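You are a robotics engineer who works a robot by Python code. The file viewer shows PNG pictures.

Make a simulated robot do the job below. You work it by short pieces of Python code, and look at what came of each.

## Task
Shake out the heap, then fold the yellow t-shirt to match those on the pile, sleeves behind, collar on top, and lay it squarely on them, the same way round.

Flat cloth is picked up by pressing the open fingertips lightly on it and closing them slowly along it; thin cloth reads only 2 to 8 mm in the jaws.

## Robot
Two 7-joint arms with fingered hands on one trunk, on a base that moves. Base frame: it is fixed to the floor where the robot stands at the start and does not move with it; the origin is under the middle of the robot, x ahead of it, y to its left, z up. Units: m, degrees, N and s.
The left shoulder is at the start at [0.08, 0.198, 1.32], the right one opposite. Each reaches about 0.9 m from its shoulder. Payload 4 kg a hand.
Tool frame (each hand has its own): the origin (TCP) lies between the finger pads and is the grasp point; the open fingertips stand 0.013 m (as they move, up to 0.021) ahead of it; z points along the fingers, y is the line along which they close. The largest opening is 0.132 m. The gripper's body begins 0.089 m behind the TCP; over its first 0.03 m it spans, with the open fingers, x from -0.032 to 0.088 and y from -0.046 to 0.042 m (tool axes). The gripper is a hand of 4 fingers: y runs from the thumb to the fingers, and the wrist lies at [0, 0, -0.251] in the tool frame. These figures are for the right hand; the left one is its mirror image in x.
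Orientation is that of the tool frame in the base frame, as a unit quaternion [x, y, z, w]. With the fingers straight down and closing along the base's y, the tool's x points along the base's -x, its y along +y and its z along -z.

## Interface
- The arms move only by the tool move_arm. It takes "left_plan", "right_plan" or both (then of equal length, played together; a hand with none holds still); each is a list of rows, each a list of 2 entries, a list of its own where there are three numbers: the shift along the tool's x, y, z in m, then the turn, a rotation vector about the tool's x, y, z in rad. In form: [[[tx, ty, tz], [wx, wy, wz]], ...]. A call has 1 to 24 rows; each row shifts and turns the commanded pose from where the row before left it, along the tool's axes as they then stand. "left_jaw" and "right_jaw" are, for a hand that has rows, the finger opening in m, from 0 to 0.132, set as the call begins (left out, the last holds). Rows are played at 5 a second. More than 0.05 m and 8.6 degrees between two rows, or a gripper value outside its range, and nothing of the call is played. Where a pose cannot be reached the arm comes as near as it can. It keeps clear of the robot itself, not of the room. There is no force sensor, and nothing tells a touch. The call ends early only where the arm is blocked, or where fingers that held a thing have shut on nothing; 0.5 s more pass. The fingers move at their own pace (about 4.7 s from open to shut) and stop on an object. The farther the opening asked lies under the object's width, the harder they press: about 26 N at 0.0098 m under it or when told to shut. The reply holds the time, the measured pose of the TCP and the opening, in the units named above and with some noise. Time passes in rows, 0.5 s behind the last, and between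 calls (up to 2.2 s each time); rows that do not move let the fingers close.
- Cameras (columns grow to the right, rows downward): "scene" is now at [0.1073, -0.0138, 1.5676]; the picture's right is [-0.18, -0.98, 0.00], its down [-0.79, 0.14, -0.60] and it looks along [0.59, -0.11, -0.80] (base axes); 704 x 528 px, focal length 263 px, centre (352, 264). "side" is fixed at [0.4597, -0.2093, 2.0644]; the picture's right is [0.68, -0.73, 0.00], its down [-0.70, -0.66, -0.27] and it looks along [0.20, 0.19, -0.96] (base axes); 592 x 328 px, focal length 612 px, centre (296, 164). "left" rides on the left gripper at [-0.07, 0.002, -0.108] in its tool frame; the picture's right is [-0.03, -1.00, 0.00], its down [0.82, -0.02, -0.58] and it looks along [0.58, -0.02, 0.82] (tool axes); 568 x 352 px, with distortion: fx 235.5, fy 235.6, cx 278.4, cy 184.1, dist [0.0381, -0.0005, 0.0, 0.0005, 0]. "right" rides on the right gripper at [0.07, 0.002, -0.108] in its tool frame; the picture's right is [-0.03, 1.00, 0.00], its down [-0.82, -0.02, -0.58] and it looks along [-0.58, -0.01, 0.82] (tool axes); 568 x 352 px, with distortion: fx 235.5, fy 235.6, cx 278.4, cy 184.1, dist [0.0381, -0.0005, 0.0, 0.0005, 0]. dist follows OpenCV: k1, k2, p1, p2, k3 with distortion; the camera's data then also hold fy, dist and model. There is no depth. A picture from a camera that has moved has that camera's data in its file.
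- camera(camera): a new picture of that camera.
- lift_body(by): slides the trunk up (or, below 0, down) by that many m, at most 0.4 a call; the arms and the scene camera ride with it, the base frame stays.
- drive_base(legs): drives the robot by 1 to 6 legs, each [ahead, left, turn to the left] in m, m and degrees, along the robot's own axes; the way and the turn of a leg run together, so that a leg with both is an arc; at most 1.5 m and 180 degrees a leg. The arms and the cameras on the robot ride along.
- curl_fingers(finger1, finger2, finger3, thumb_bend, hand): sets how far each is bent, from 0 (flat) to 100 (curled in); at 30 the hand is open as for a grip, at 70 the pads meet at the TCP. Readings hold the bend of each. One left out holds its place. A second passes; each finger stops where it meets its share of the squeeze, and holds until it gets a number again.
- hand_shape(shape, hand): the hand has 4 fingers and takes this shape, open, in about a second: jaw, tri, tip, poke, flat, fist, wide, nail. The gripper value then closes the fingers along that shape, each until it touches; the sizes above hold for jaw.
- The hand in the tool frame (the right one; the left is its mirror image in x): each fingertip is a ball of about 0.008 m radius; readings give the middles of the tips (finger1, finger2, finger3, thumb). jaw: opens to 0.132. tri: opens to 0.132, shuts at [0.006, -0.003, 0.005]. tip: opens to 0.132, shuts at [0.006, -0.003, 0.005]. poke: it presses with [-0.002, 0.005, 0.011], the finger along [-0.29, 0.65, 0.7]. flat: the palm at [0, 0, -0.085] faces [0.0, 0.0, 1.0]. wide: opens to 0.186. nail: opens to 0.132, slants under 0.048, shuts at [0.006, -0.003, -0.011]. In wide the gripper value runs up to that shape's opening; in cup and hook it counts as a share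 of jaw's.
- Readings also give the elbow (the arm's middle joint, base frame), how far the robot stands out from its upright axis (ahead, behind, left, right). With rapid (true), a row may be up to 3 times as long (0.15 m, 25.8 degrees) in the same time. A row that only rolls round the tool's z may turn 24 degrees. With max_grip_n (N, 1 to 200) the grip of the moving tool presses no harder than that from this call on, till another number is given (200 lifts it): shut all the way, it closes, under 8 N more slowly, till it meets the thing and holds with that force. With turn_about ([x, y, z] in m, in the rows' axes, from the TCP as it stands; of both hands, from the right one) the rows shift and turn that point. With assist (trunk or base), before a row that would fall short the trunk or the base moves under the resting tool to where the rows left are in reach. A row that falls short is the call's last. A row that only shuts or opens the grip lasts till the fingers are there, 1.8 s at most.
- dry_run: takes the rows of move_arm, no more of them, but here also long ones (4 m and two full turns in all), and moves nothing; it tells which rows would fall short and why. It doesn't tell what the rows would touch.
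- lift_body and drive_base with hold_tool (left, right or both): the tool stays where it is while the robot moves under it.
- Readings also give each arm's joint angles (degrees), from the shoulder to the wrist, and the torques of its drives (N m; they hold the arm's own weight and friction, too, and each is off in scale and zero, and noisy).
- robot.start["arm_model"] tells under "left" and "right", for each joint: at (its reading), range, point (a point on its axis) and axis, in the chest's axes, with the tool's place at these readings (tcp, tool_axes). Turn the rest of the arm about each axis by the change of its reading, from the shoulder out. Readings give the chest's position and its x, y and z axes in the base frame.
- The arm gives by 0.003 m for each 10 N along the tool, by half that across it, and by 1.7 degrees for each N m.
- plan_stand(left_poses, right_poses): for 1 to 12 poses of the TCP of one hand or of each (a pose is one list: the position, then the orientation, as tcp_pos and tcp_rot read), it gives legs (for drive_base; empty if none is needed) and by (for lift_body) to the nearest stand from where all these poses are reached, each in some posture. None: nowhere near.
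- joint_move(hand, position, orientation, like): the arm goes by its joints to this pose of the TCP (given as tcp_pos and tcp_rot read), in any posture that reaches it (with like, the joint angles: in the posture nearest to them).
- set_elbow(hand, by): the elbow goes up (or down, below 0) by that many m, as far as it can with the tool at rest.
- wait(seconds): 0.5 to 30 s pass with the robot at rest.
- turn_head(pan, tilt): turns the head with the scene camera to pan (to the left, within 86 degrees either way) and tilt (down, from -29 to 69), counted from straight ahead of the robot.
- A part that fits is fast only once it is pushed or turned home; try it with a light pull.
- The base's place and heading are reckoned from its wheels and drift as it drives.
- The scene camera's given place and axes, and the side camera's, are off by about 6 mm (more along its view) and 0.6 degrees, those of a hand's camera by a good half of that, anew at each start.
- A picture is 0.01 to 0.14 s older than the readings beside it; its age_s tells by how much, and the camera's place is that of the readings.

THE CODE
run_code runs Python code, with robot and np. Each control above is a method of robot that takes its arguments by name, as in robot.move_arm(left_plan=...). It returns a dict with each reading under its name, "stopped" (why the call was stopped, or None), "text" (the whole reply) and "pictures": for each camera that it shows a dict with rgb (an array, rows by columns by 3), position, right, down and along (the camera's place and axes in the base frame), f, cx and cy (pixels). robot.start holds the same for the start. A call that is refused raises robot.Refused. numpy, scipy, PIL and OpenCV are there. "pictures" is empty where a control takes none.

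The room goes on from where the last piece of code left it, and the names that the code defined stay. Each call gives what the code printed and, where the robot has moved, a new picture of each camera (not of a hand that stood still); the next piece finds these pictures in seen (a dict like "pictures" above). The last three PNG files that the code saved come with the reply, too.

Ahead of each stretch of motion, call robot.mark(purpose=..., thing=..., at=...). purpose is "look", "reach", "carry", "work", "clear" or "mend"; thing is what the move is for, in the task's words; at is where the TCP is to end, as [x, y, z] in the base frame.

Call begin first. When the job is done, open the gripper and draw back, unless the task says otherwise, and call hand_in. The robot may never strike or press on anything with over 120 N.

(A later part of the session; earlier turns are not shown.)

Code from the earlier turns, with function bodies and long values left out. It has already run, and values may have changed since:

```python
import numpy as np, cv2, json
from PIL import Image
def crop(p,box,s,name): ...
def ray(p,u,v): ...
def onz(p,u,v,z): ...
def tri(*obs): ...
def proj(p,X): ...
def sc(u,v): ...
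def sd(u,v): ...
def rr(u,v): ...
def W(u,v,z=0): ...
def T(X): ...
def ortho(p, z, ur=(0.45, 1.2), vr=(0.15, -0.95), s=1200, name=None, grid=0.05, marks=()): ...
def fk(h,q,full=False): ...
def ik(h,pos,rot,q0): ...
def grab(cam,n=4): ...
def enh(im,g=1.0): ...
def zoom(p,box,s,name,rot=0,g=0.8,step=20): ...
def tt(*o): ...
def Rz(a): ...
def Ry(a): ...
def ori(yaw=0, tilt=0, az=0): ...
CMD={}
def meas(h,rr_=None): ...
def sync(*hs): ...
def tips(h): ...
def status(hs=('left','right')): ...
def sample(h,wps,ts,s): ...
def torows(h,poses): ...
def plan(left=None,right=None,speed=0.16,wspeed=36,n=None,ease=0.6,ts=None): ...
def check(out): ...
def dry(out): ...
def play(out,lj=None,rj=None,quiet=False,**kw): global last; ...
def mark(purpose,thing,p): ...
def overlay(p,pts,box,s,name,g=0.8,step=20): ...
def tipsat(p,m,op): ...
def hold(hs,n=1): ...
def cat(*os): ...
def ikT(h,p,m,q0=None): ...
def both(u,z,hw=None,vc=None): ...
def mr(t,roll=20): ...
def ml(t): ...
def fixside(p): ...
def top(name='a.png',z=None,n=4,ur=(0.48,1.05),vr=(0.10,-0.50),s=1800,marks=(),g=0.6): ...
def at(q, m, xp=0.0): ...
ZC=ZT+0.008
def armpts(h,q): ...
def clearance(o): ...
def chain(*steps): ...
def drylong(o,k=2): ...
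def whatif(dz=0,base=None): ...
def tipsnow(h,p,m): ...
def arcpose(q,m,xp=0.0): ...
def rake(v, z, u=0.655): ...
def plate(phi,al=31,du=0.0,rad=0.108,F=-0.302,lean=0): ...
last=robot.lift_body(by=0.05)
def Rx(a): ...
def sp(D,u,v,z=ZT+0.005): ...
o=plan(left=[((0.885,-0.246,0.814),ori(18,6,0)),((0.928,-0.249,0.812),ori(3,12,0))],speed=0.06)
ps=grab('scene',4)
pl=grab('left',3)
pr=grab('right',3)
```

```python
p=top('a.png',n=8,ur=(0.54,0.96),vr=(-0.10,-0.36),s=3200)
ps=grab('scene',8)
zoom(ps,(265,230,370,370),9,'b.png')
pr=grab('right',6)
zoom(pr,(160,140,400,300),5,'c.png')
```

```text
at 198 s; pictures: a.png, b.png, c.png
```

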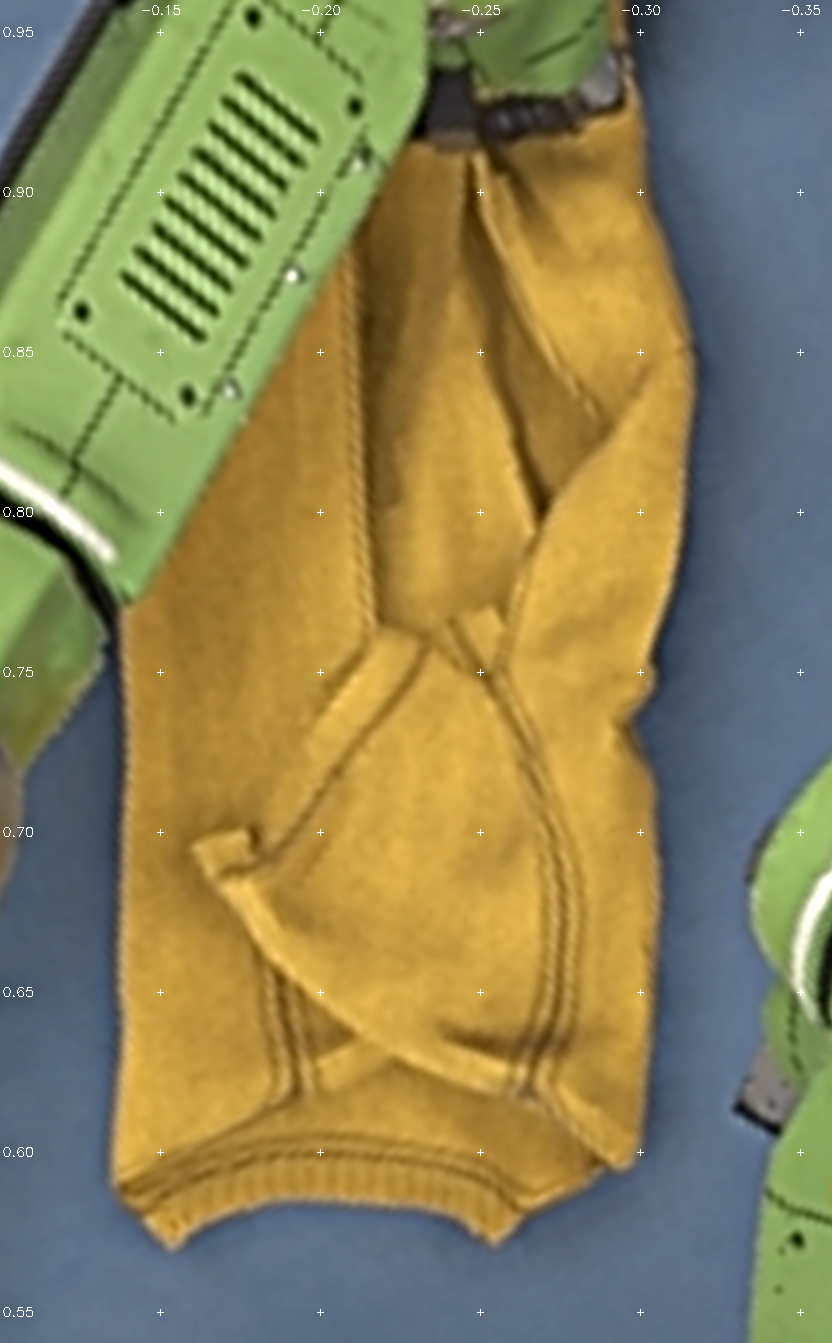

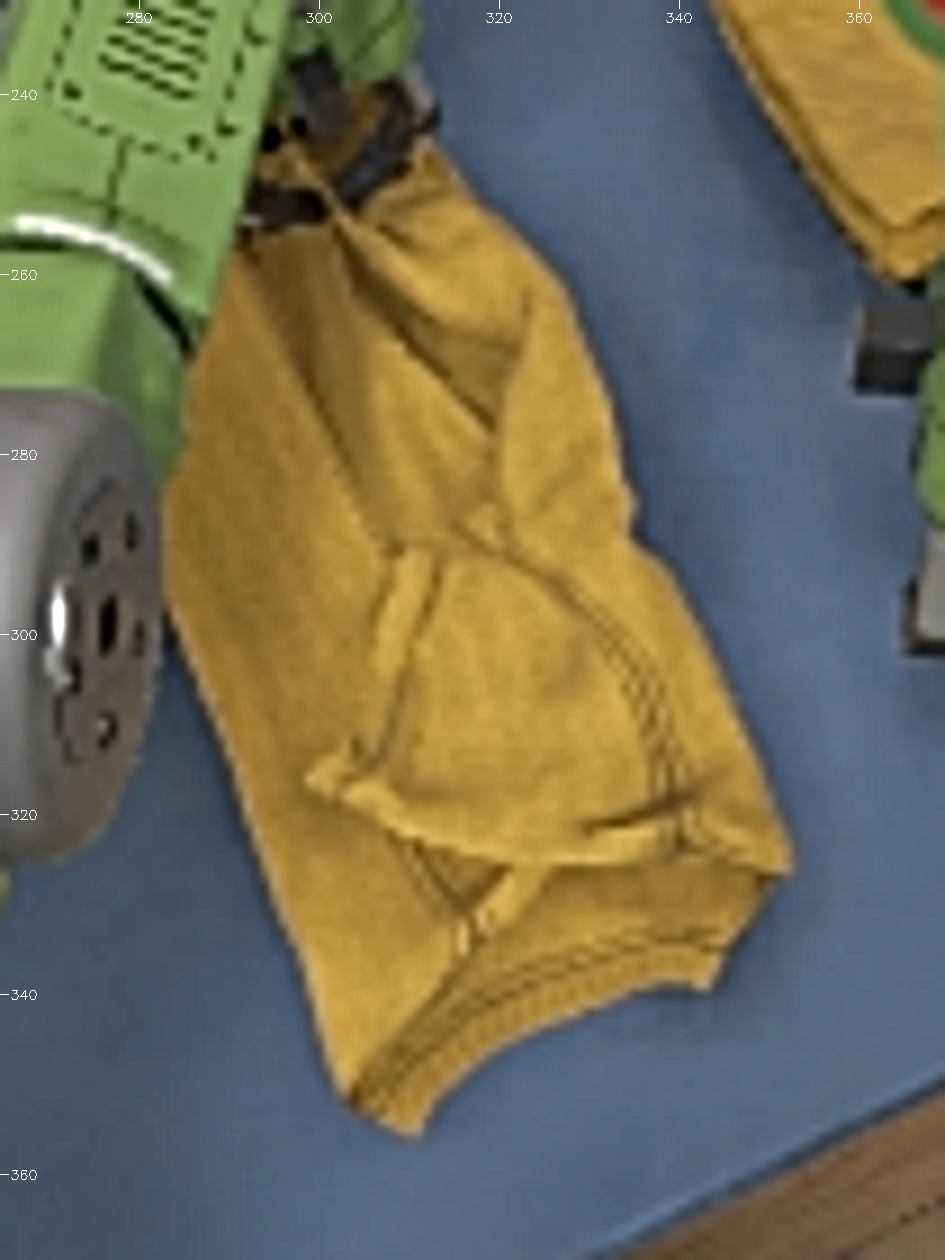

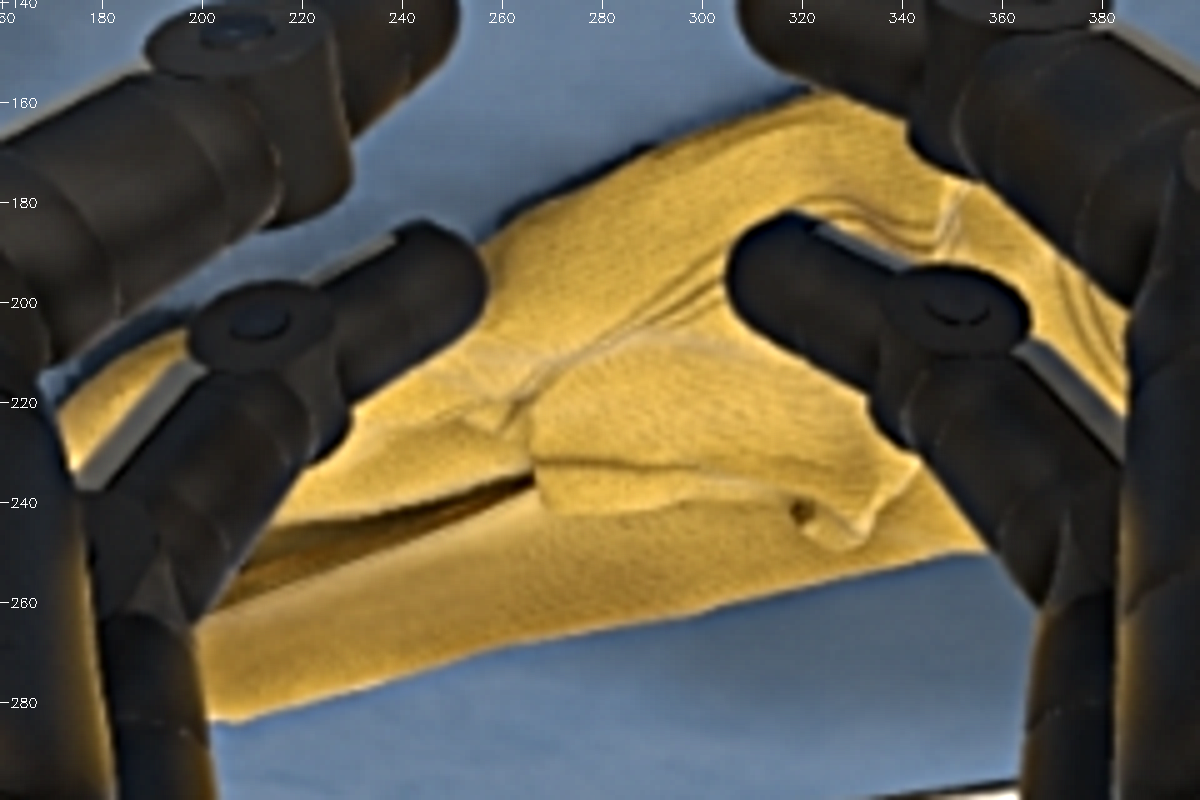

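```python
print(np.array(last['left_fingertips']));print({k:v for k,v in last.items() if 'left' in k and k not in('left_fingertips',)})
print(tips('left'))
pl=grab('left',8)
zoom(pl,(190,0,390,330),4,'a.png')
zoom(pl,(235,90,325,230),9,'b.png')
```

```text
[[-0.0179  0.0103  0.0061]
 [ 0.018   0.0076  0.007 ]
 [ 0.0178 -0.0087  0.0044]
 [-0.0187 -0.0051  0.0063]]
{'left_tcp_pos': [0.9597, 0.0226, 0.8114], 'left_tcp_rot': [-0.167, 0.98, 0.012, 0.104], 'left_gripper_width': 0.0, 'left_shape': 'jaw', 'left_bend': [69.0, 70.0, 69.0, 70.0], 'left_joint angles': [-11.0, 40.7, 14.3, 31.6, 147.3, 90.5, -84.1], 'left_joint torques': [-0.18, 19.81, 13.46, 7.32, -0.19, -0.28, 0.08], 'left_elbow': [0.612, 0.073, 1.113], "left joints allow a turn about the tool's z of": [90.0, -250.0], 'trunk travel left (down, up)': [-0.716, 0.124]}
[[ 0.9453 -0.2381  0.809 ]
 [ 0.9105 -0.2426  0.8007]
 [ 0.911  -0.2589  0.8035]
 [ 0.9469 -0.2534  0.8092]]
at 198 s; pictures: a.png, b.png
```

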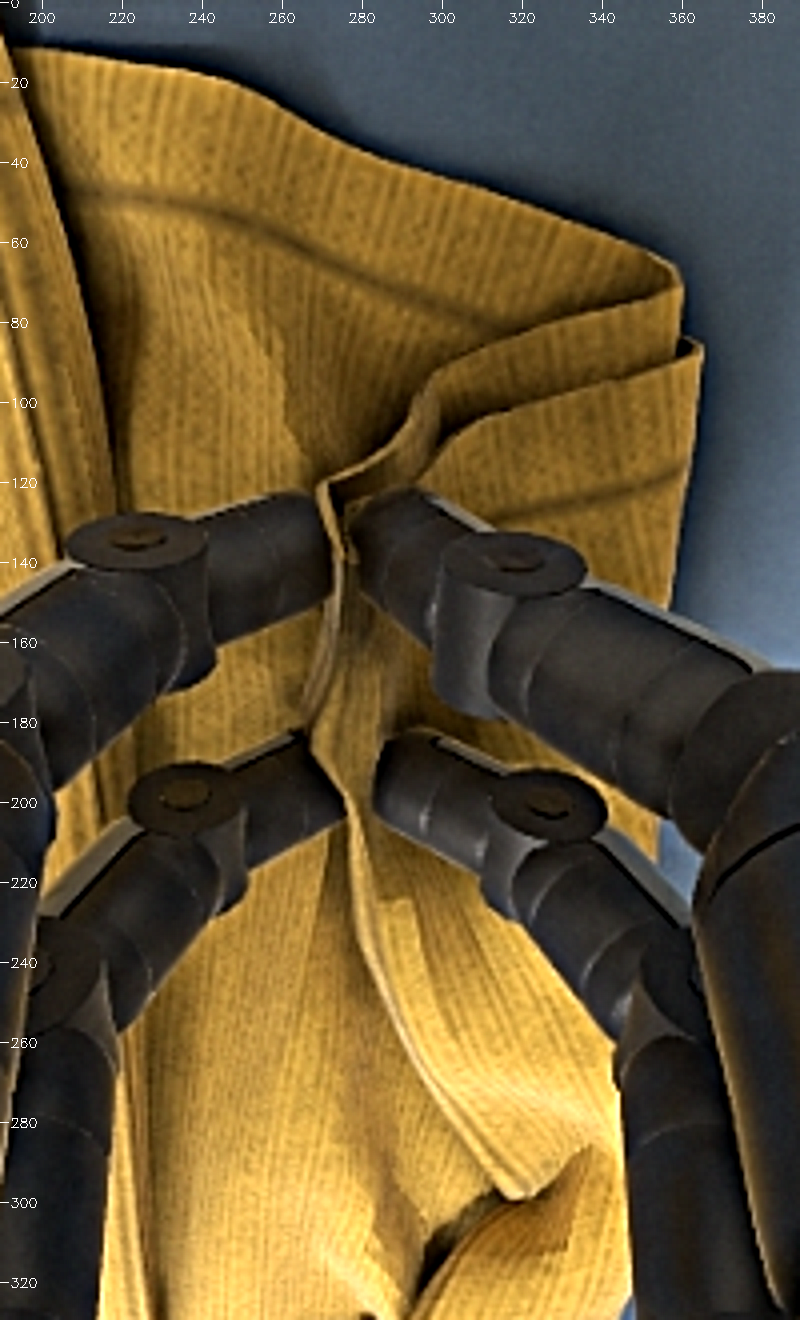

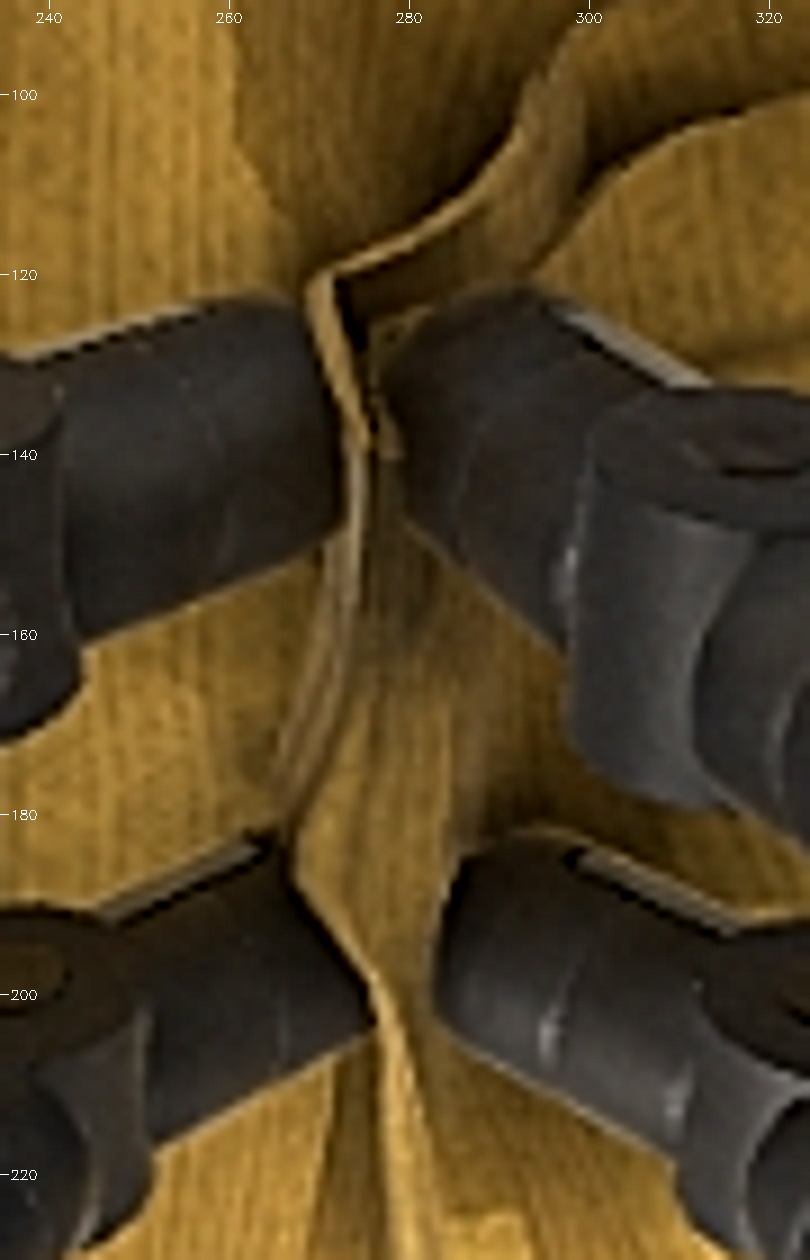

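```python
mark('mend','pleat in the right side flap of the yellow t-shirt',meas('left')[0])
last=robot.curl_fingers(finger1=75,thumb_bend=75,finger2=62,finger3=62,hand='left')
print(last['text'][:600]);print(tips('left'));status()
p=top('a.png',n=6,ur=(0.54,1.04),vr=(-0.10,-0.36),s=2600)
pl=grab('left',6);zoom(pl,(130,0,430,340),4,'b.png')
```

```text
time_s: 198.5
left_tcp_pos: [0.96, 0.0225, 0.8109]
left_tcp_rot: [-0.166, 0.981, 0.012, 0.104]
left_gripper_width: 0.0009
left_shape: fingers
left_bend: [69.0, 62.0, 62.0, 70.0]
left_fingertips: [[-0.0184, 0.0103, 0.0036], [0.0183, 0.0211, 0.0047], [0.0179, -0.0211, 0.0056], [-0.0189, -0.0061, 0.0039]]
left_joint angles: [-11.0, 40.8, 14.1, 31.5, 147.4, 90.3, -84.0]
left_joint torques: [-0.09, 20.44, 13.33, 6.89, -0.17, -0.17, 0.05]
left_elbow: [0.612, 0.073, 1.113]
right_tcp_pos: [0.7016, -0.1905, 0.9106]
right_tcp_rot: [-0.616, 0.784, -0.025, 0.066]
right_gripper_width: 0.0293
right_shape: j
[[ 0.9455 -0.2383  0.8111]
 [ 0.9094 -0.2293  0.8023]
 [ 0.912  -0.2714  0.8019]
 [ 0.9469 -0.2546  0.8111]]
t 198.5 stopped None chest [ 0.2393 -0.1379  1.3075]
left [ 0.9273 -0.2495  0.8109] err [-0.0007 -0.0005 -0.0011] ang 0.2 jaw 0.0009 q [-11.0, 40.8, 14.1, 31.5, 147.4, 90.3, -84.0]
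right [ 0.6193 -0.3808  0.9106] err [-0.0007 -0.0008  0.0006] ang 0.2 jaw 0.0293 q [-12.4, -40.7, 84.5, 67.3, 134.5, 129.2, -21.6]
at 199 s; pictures: scene, side, a.png, b.png
```

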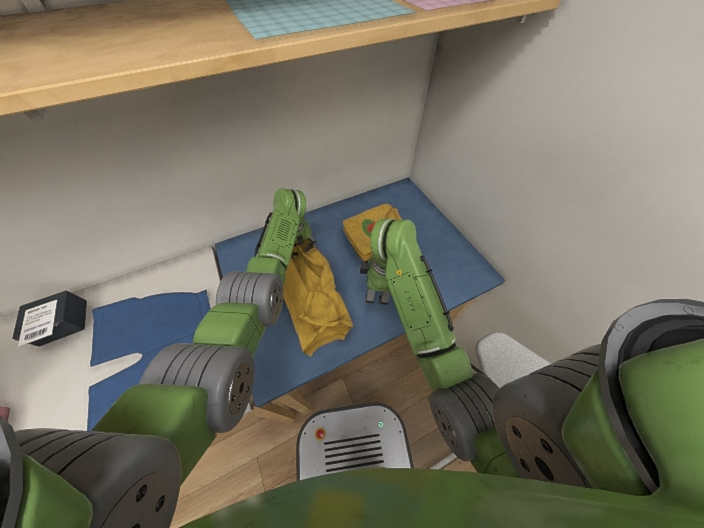

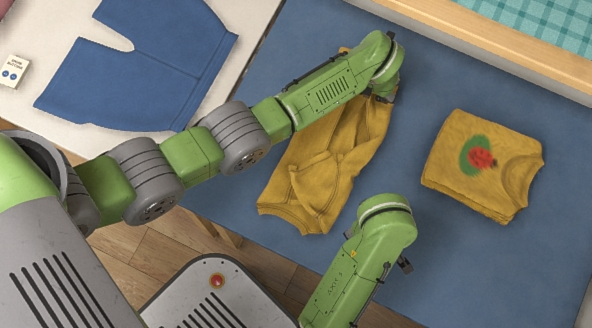

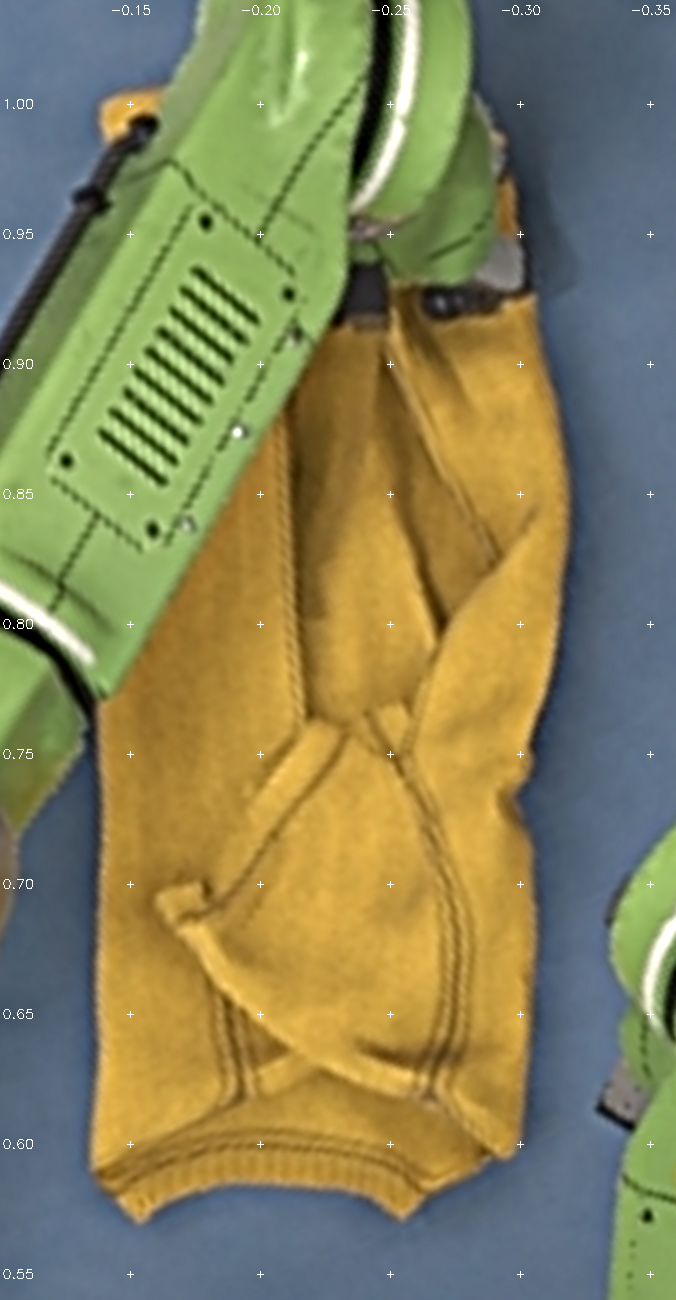

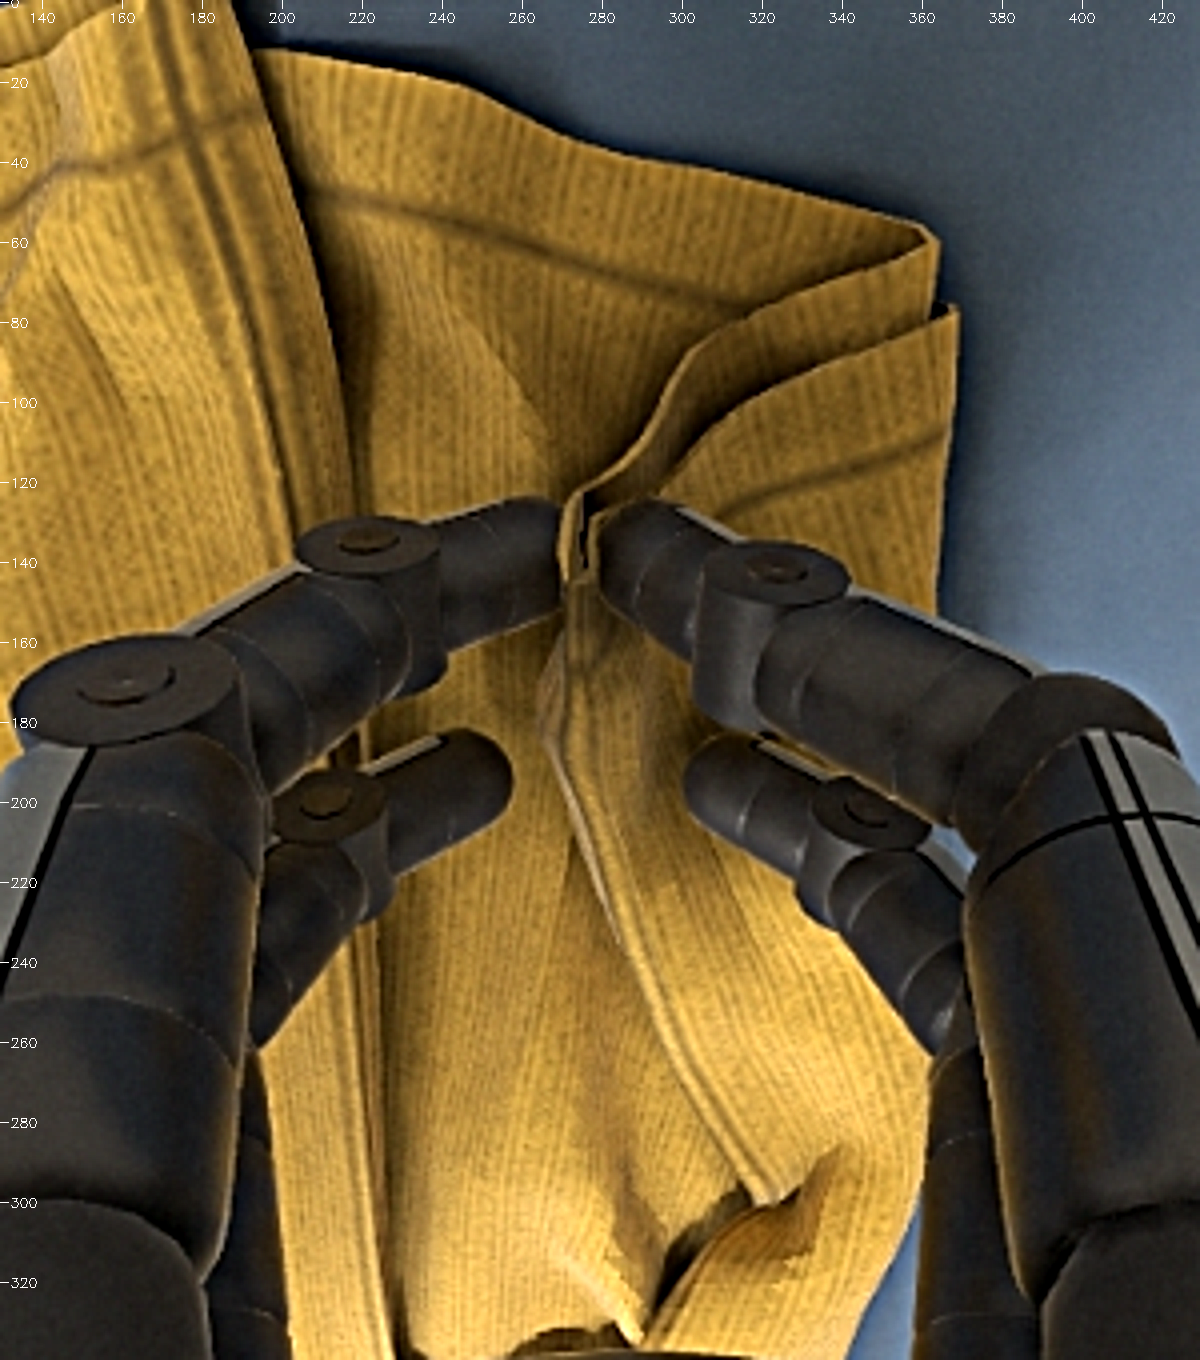

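```python
print(np.array(last['right_fingertips']))
mR=ori(60,0,0)
pR=np.array([0.668,-0.256,ZC+0.004+0.005])
o1=plan(right=[(pR+[-0.008,-0.02,0.045],mR),(pR+[0,0,0.012],mR),(pR,mR)],speed=0.12)
check(o1);clearance(o1);print(tipsnow('right',pR,mR))
```

```text
[[ 0.0186  0.0216  0.0048]
 [-0.0182  0.0222  0.0053]
 [-0.018  -0.0219  0.0047]
 [ 0.0186 -0.0215  0.005 ]]
right 8 rows; end q [-31. -11.  59.  47. 141. 117.   4.] maxstep 6 bad []
clearance [0.124, 0.101, 0.075, 0.049, 0.026, 0.006, -0.001, 0.003]
[[ 0.64   -0.2613  0.7922]
 [ 0.6579 -0.2291  0.7917]
 [ 0.696  -0.2514  0.7923]
 [ 0.6773 -0.2829  0.792 ]]
at 199 s; pictures: none, as the robot has not moved
```

```python
for yaw,tl,az in[(60,8,60),(60,10,60),(90,8,90),(80,10,80),(60,10,30)]:
    mR=ori(yaw,tl,az)
    pR=np.array([0.668,-0.262,0.80]);tz=tipsnow('right',pR,mR)
    pR[2]+=ZC+0.003-np.sort(tz[:,2])[:2].mean()
    o1=plan(right=[(pR+[-0.008,-0.02,0.045],mR),(pR+[0,0,0.012],mR),(pR,mR)],speed=0.12)
    print(yaw,tl,az,pR);check(o1);clearance(o1);print(tipsnow('right',pR,mR))
```

```text
60 8 60 [ 0.668  -0.262   0.7984]
right 8 rows; end q [-26. -16.  60.  53. 150. 112.   2.] maxstep 4 bad []
clearance [0.127, 0.109, 0.09, 0.073, 0.059, 0.045, 0.039, 0.042]
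[[ 0.6404 -0.2666  0.7911]
 [ 0.6582 -0.2347  0.7957]
 [ 0.6962 -0.2569  0.7963]
 [ 0.6778 -0.2881  0.7909]]
60 10 60 [ 0.668  -0.262   0.7991]
right 8 rows; end q [-25. -18.  60.  54. 152. 110.   2.] maxstep 4 bad []
clearance [0.127, 0.111, 0.093, 0.078, 0.066, 0.053, 0.047, 0.05]
[[ 0.6406 -0.2663  0.7911]
 [ 0.6582 -0.2346  0.797 ]
 [ 0.6962 -0.2569  0.7976]
 [ 0.6779 -0.2879  0.7909]]
90 8 90 [ 0.668  -0.262   0.7984]
right 8 rows; end q [-25. -14.  63.  45. 150. 114. -30.] maxstep 5 bad []
clearance [0.127, 0.11, 0.091, 0.073, 0.057, 0.042, 0.035, 0.038]
[[ 0.6464 -0.2798  0.7911]
 [ 0.6458 -0.2432  0.7957]
 [ 0.6899 -0.2435  0.7963]
 [ 0.6895 -0.2797  0.7909]]
80 10 80 [ 0.668  -0.262   0.7991]
right 8 rows; end q [-24. -15.  62.  49. 153. 113. -20.] maxstep 5 bad []
clearance [0.128, 0.112, 0.094, 0.078, 0.065, 0.052, 0.046, 0.049]
[[ 0.6437 -0.2755  0.7911]
 [ 0.6494 -0.2396  0.797 ]
 [ 0.6928 -0.2475  0.7976]
 [ 0.6861 -0.2829  0.7909]]
60 10 30 [ 0.668  -0.262   0.7986]
right 8 rows; end q [-28. -21.  60.  58. 150. 107.   6.] maxstep 5 bad []
clearance [0.127, 0.11, 0.092, 0.075, 0.062, 0.049, 0.043, 0.046]
[[ 0.6411 -0.2667  0.7892]
 [ 0.6586 -0.2347  0.7942]
 [ 0.6963 -0.2572  0.7986]
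 [ 0.6781 -0.2884  0.7928]]
at 199 s; pictures: none, as the robot has not moved
```

```python
mR=ori(60,7,60)
pR=np.array([0.668,-0.256,0.7978])
o1=plan(right=[(pR+[-0.008,-0.02,0.045],mR),(pR+[0,0,0.012],mR),(pR,mR)],speed=0.10)
clearance(o1)
mark('mend','yellow t-shirt, hold it at the right armhole',pR)
play(o1)
pL,mL=CMD['left']
o2=plan(left=[(pL+[0.002,0.008,-0.003],mL)],right=[(pR+[-0.034,0.0,0],mR)],n=6)
check(o2)
mark('mend','pleat in the right side flap of the yellow t-shirt',pR+[-0.034,0,0])
play(o2)
print(tips('left'));print(tips('right'))
p=top('a.png',n=6,ur=(0.50,1.04),vr=(-0.10,-0.36),s=2400)
pl=grab('left',6);zoom(pl,(130,0,430,340),4,'b.png')
```

```text
clearance [0.129, 0.115, 0.099, 0.082, 0.067, 0.054, 0.043, 0.031, 0.03, 0.033]
t 201.0 stopped None chest [ 0.2389 -0.1374  1.3076]
right [ 0.6685 -0.2557  0.8011] err [0.0005 0.0003 0.0033] ang 0.4 jaw 0.0296 q [-27.4, -15.5, 58.6, 54.3, 148.4, 113.0, 3.0]
left 6 rows; end q [-10.  41.  14.  31. 148.  90. -84.] maxstep 1 bad []
right 6 rows; end q [-28. -23.  61.  60. 148. 114.   3.] maxstep 2 bad []
t 202.7 stopped None chest [ 0.2392 -0.1374  1.3075]
left [ 0.9298 -0.2413  0.8082] err [-0.0002 -0.0003 -0.0008] ang 0.2 jaw 0.0009 q [-10.2, 40.5, 14.1, 31.6, 147.7, 89.9, -84.7]
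right [ 0.6356 -0.2561  0.8005] err [ 0.0016 -0.0001  0.0027] ang 0.5 jaw 0.0281 q [-28.2, -23.8, 61.3, 60.9, 147.8, 113.9, 3.4]
[[ 0.948  -0.2301  0.8084]
 [ 0.9119 -0.2212  0.7996]
 [ 0.9145 -0.2633  0.7992]
 [ 0.9494 -0.2465  0.8084]]
[[ 0.608  -0.2606  0.7933]
 [ 0.6258 -0.2287  0.7975]
 [ 0.6638 -0.2511  0.7982]
 [ 0.6456 -0.2822  0.7922]]
at 203 s; pictures: scene, right, left, side, a.png, b.png
```

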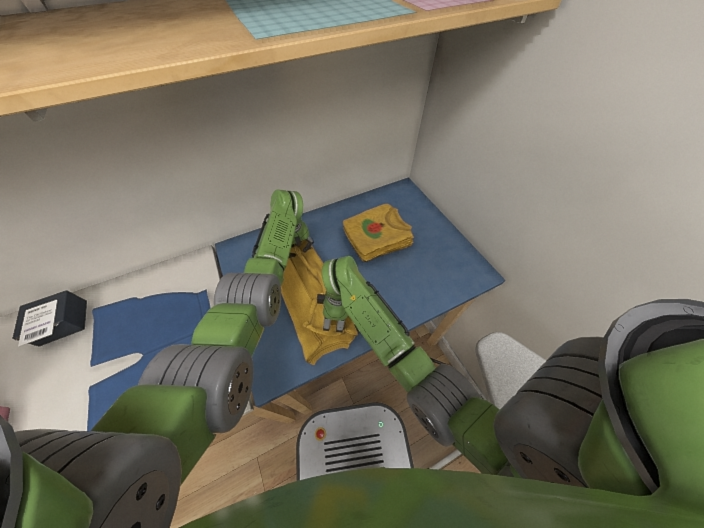

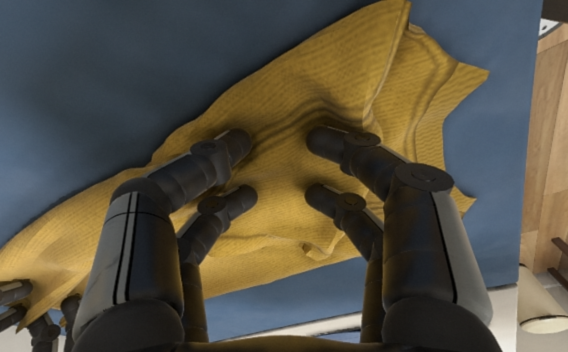

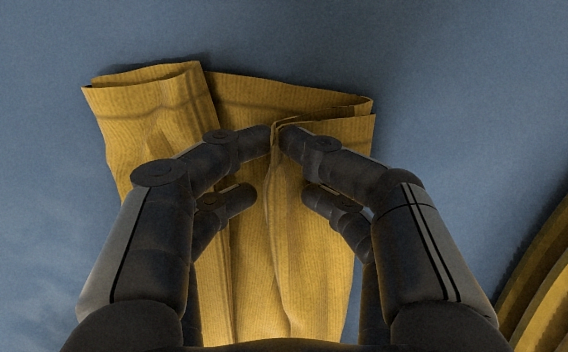

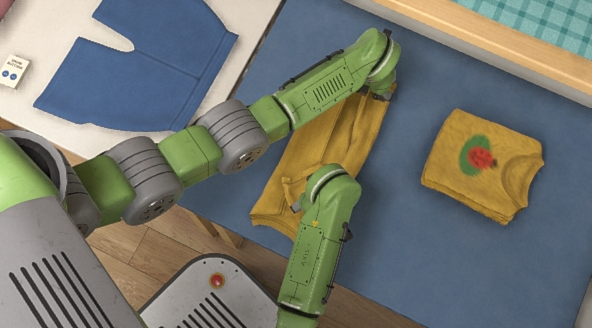

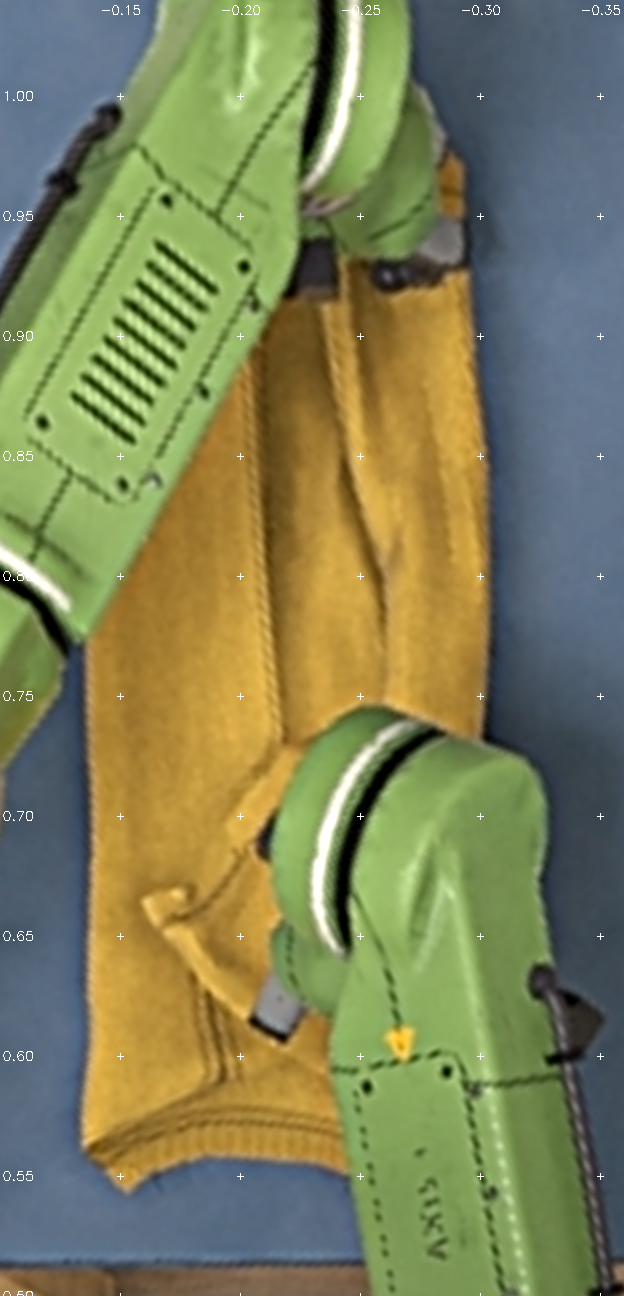

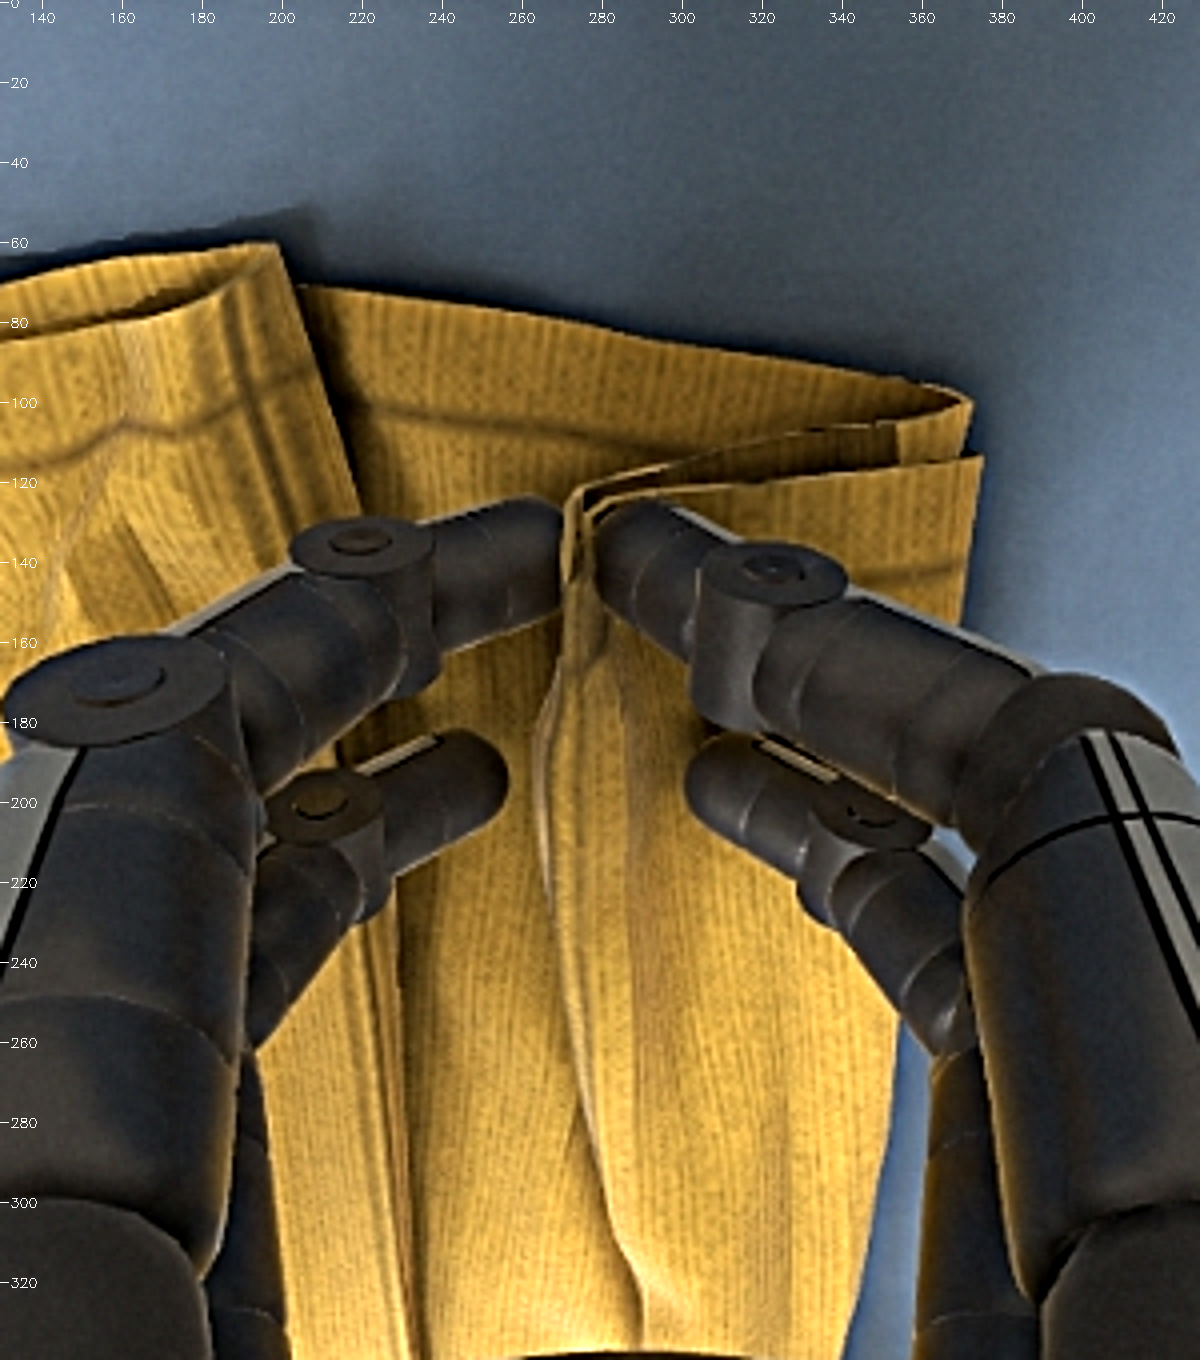

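```python
pl=grab('left',6);pr=grab('right',6);psd=grab('side',8);psc=grab('scene',8)
for nm,(a,b),z in[('hem L',(82,88),0.787),('hem L under',(92,79),0.783),('Lflap corner',(198,60),0.792),('body hem mid',(205,71),0.784),('body hem',(280,80),0.784),('hem R',(372,99),0.785),('hem R top',(375,114),0.787),('R edge',(362,230),0.784),('R edge',(342,338),0.784),('L edge',(108,160),0.784)]:
    print(nm,T(onz(pl,a,b,z)))
for nm,(a,b),z in[('sh R',(409,2),0.786),('neck R',(490,70),0.784),('neck L',(477,201),0.784),('notch',(152,162),0.785),('R edge',(210,107),0.784),('R edge',(60,202),0.784),('L edge',(330,265),0.784)]:
    print(nm,T(onz(pr,a,b,z)))
zoom(psd,(405,95,560,235),7,'a.png')
zoom(psc,(330,190,430,275),11,'b.png')
zoom(psc,(230,300,520,480),4,'c.png')
```

```text
hem L [ 0.9648 -0.1327  0.787 ]
hem L under [ 0.9696 -0.1362  0.783 ]
Lflap corner [ 0.9836 -0.1961  0.792 ]
body hem mid [ 0.979  -0.1972  0.784 ]
body hem [ 0.9779 -0.2383  0.784 ]
hem R [ 0.9717 -0.2915  0.785 ]
hem R top [ 0.9639 -0.2944  0.787 ]
R edge [ 0.8827 -0.3056  0.784 ]
R edge [ 0.7664 -0.3114  0.784 ]
L edge [ 0.9238 -0.1353  0.784 ]
sh R [ 0.557  -0.2928  0.786 ]
neck R [ 0.531  -0.2477  0.784 ]
neck L [ 0.5391 -0.1529  0.784 ]
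notch [ 0.7024 -0.2935  0.785 ]
R edge [ 0.6495 -0.3012  0.784 ]
R edge [ 0.7853 -0.3022  0.784 ]
L edge [ 0.6606 -0.1217  0.784 ]
at 203 s; pictures: a.png, b.png, c.png
```

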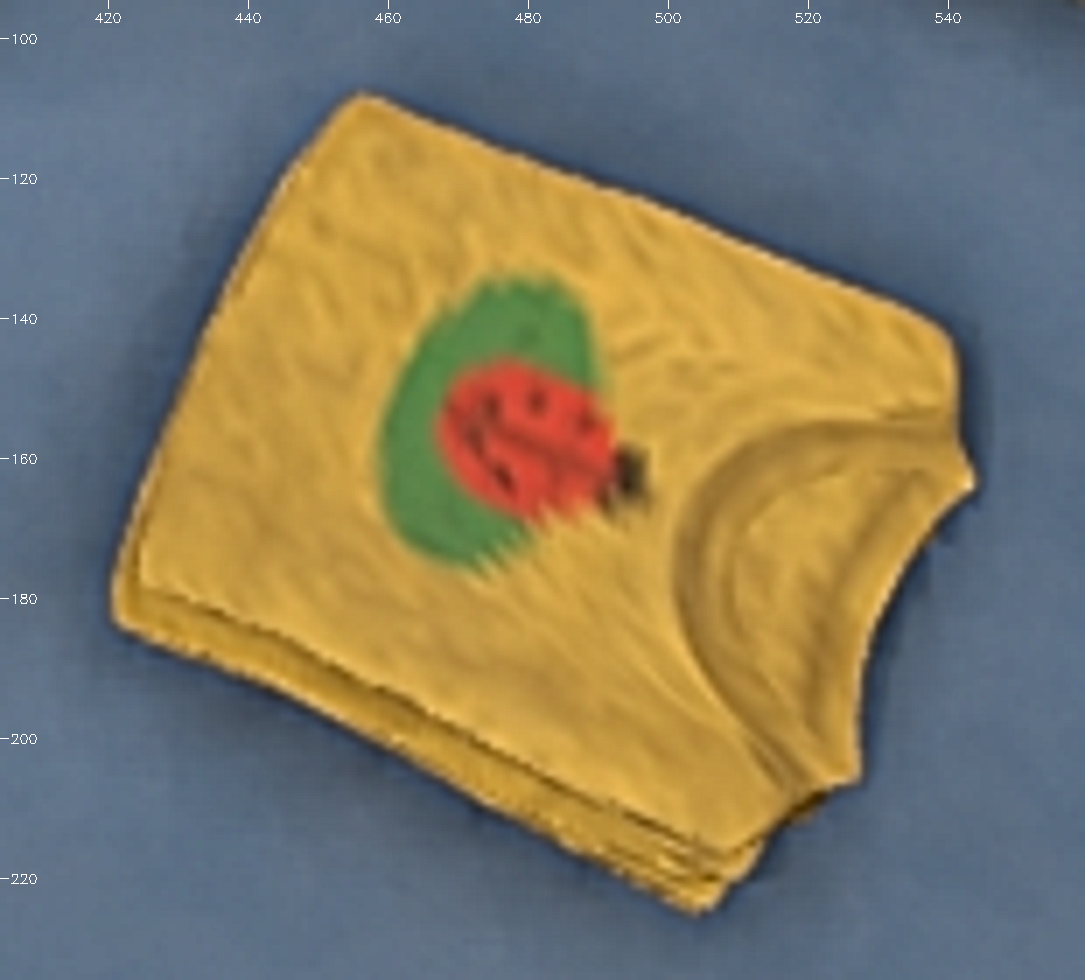

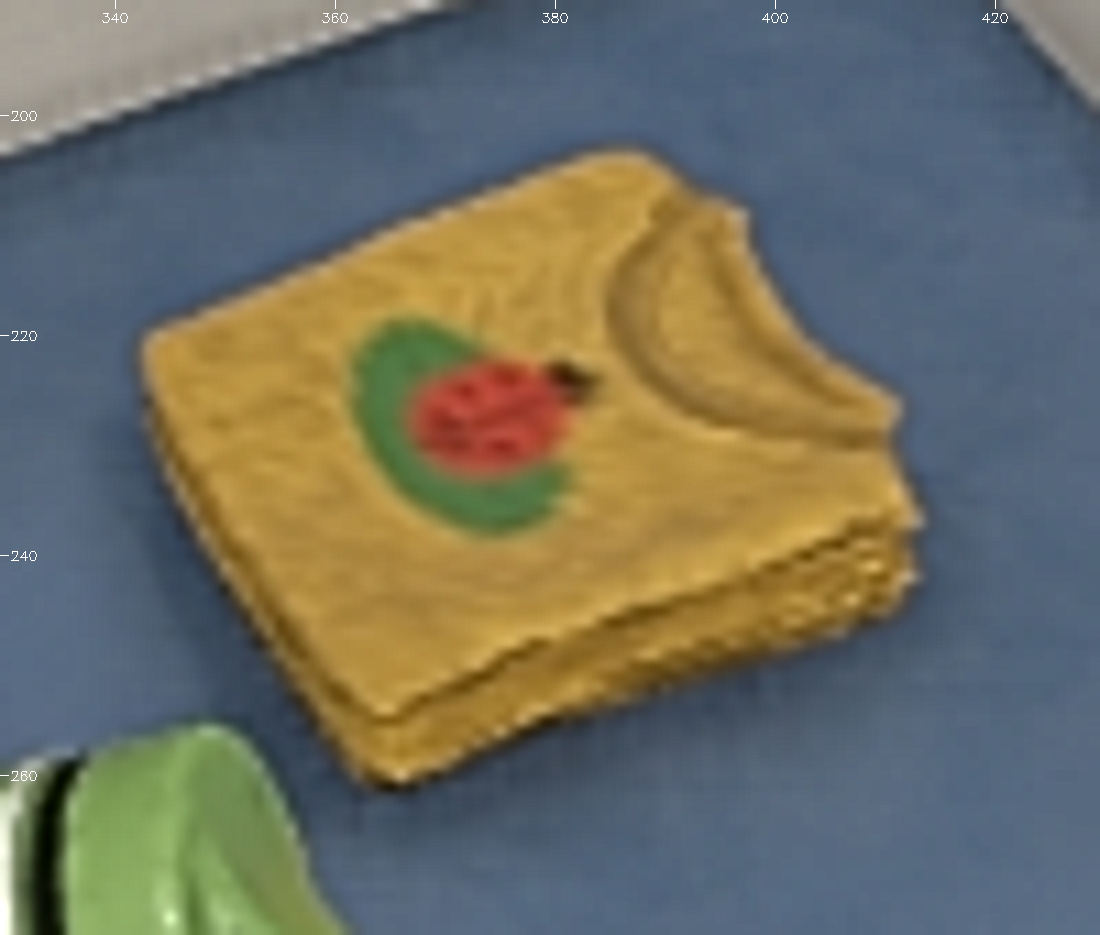

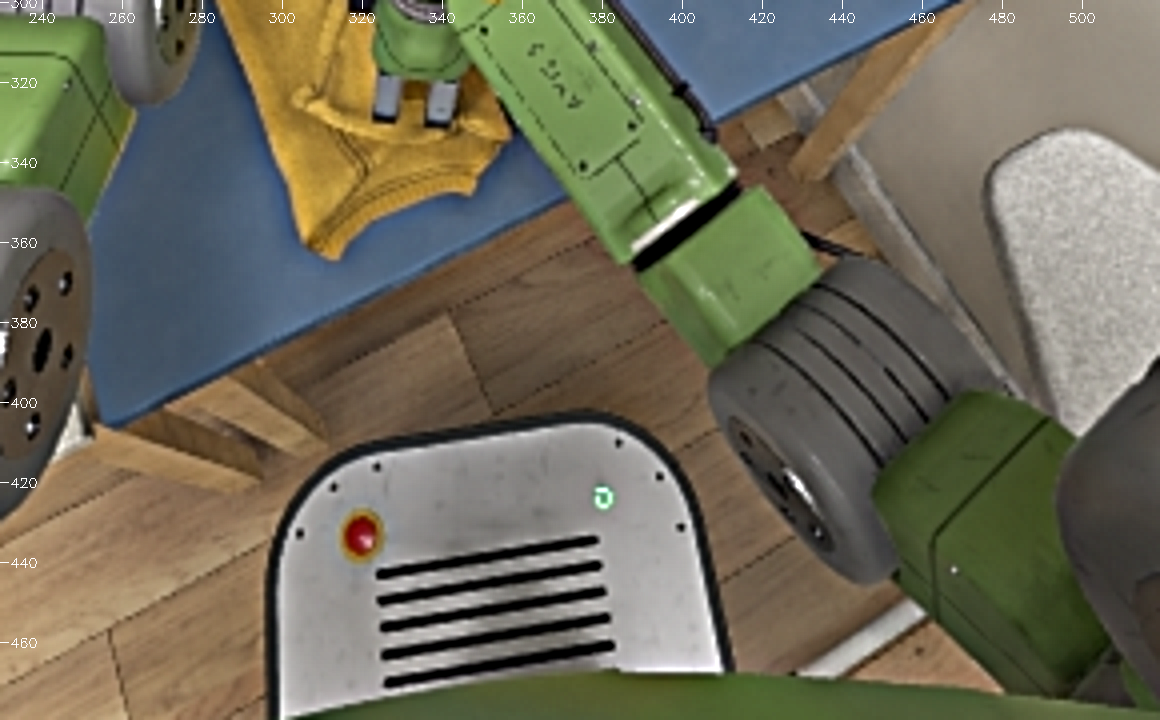

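```python
sdf=fixside(psd)
feat={'farfold':((456,108),(343,221)),'nearfold':((424,177.5),(364.5,254)),'farsh':((541,142),(388,203.5)),'nearsh':((508,215.5),(412,234)),'neckfar':((544,163.5),(397.5,209)),'necknear':((527.5,205.5),(411.5,226)),'head':((494,163),(381.5,224)),'collarfront':((501,174),(386.5,222))}
for k,(a,b) in feat.items():
    print(k,tt((sdf,)+a,(psc,)+b),'raw',tt((psd,)+a,(psc,)+b)[0],'side@.845',T(onz(sdf,*a,0.845)))
for k,(a,b),z in[('leg foot',(310,411),0),('leg foot b',(300,414),0),('bar',(431,467),0.02),('bar',(459,452),0.02),('rleg',(431,343),0),('base front',(345,406),0.25),('board',(476,345),0.87),('board',(495,407),0.87)]:
    print(k,T(onz(psc,a,b,z)))
```

```text
farfold (array([ 0.9497, -0.434 ,  0.8426]), [0.0051, 0.0051]) raw [ 0.945  -0.4299  0.8498] side@.845 [ 0.952  -0.4299  0.845 ]
nearfold (array([ 0.774 , -0.4317,  0.8578]), [0.0044, 0.0044]) raw [ 0.7697 -0.4273  0.8668] side@.845 [ 0.7814 -0.4297  0.845 ]
farsh (array([ 0.9531, -0.6215,  0.8503]), [0.0075, 0.0075]) raw [ 0.9483 -0.616   0.8575] side@.845 [ 0.9615 -0.6179  0.845 ]
nearsh (array([ 0.7722, -0.6104,  0.8695]), [0.0052, 0.0052]) raw [ 0.7682 -0.6043  0.8778] side@.845 [ 0.7846 -0.613   0.845 ]
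neckfar (array([ 0.9157, -0.6437,  0.8445]), [0.0059, 0.0059]) raw [ 0.9111 -0.6378  0.8519] side@.845 [ 0.9203 -0.6399  0.845 ]
necknear (array([ 0.8165, -0.6424,  0.8491]), [0.0044, 0.0044]) raw [ 0.8123 -0.6363  0.8572] side@.845 [ 0.8216 -0.6409  0.845 ]
head (array([ 0.8683, -0.5486,  0.8528]), [0.0045, 0.0045]) raw [ 0.8638 -0.5434  0.8606] side@.845 [ 0.8749 -0.5469  0.845 ]
collarfront (array([ 0.8502, -0.5627,  0.8711]), [0.0013, 0.0013]) raw [ 0.8459 -0.5574  0.8785] side@.845 [ 0.8594 -0.5685  0.845 ]
leg foot [ 0.5409 -0.038   0.    ]
leg foot b [0.5505 0.0131 0.    ]
bar [ 0.0825 -0.463   0.02  ]
bar [ 0.0715 -0.6156  0.02  ]
rleg [ 0.5607 -0.8069  0.    ]
base front [ 0.4592 -0.2054  0.25  ]
board [ 0.3794 -0.5566  0.87  ]
board [ 0.2492 -0.5009  0.87  ]
at 203 s; pictures: none, as the robot has not moved
```

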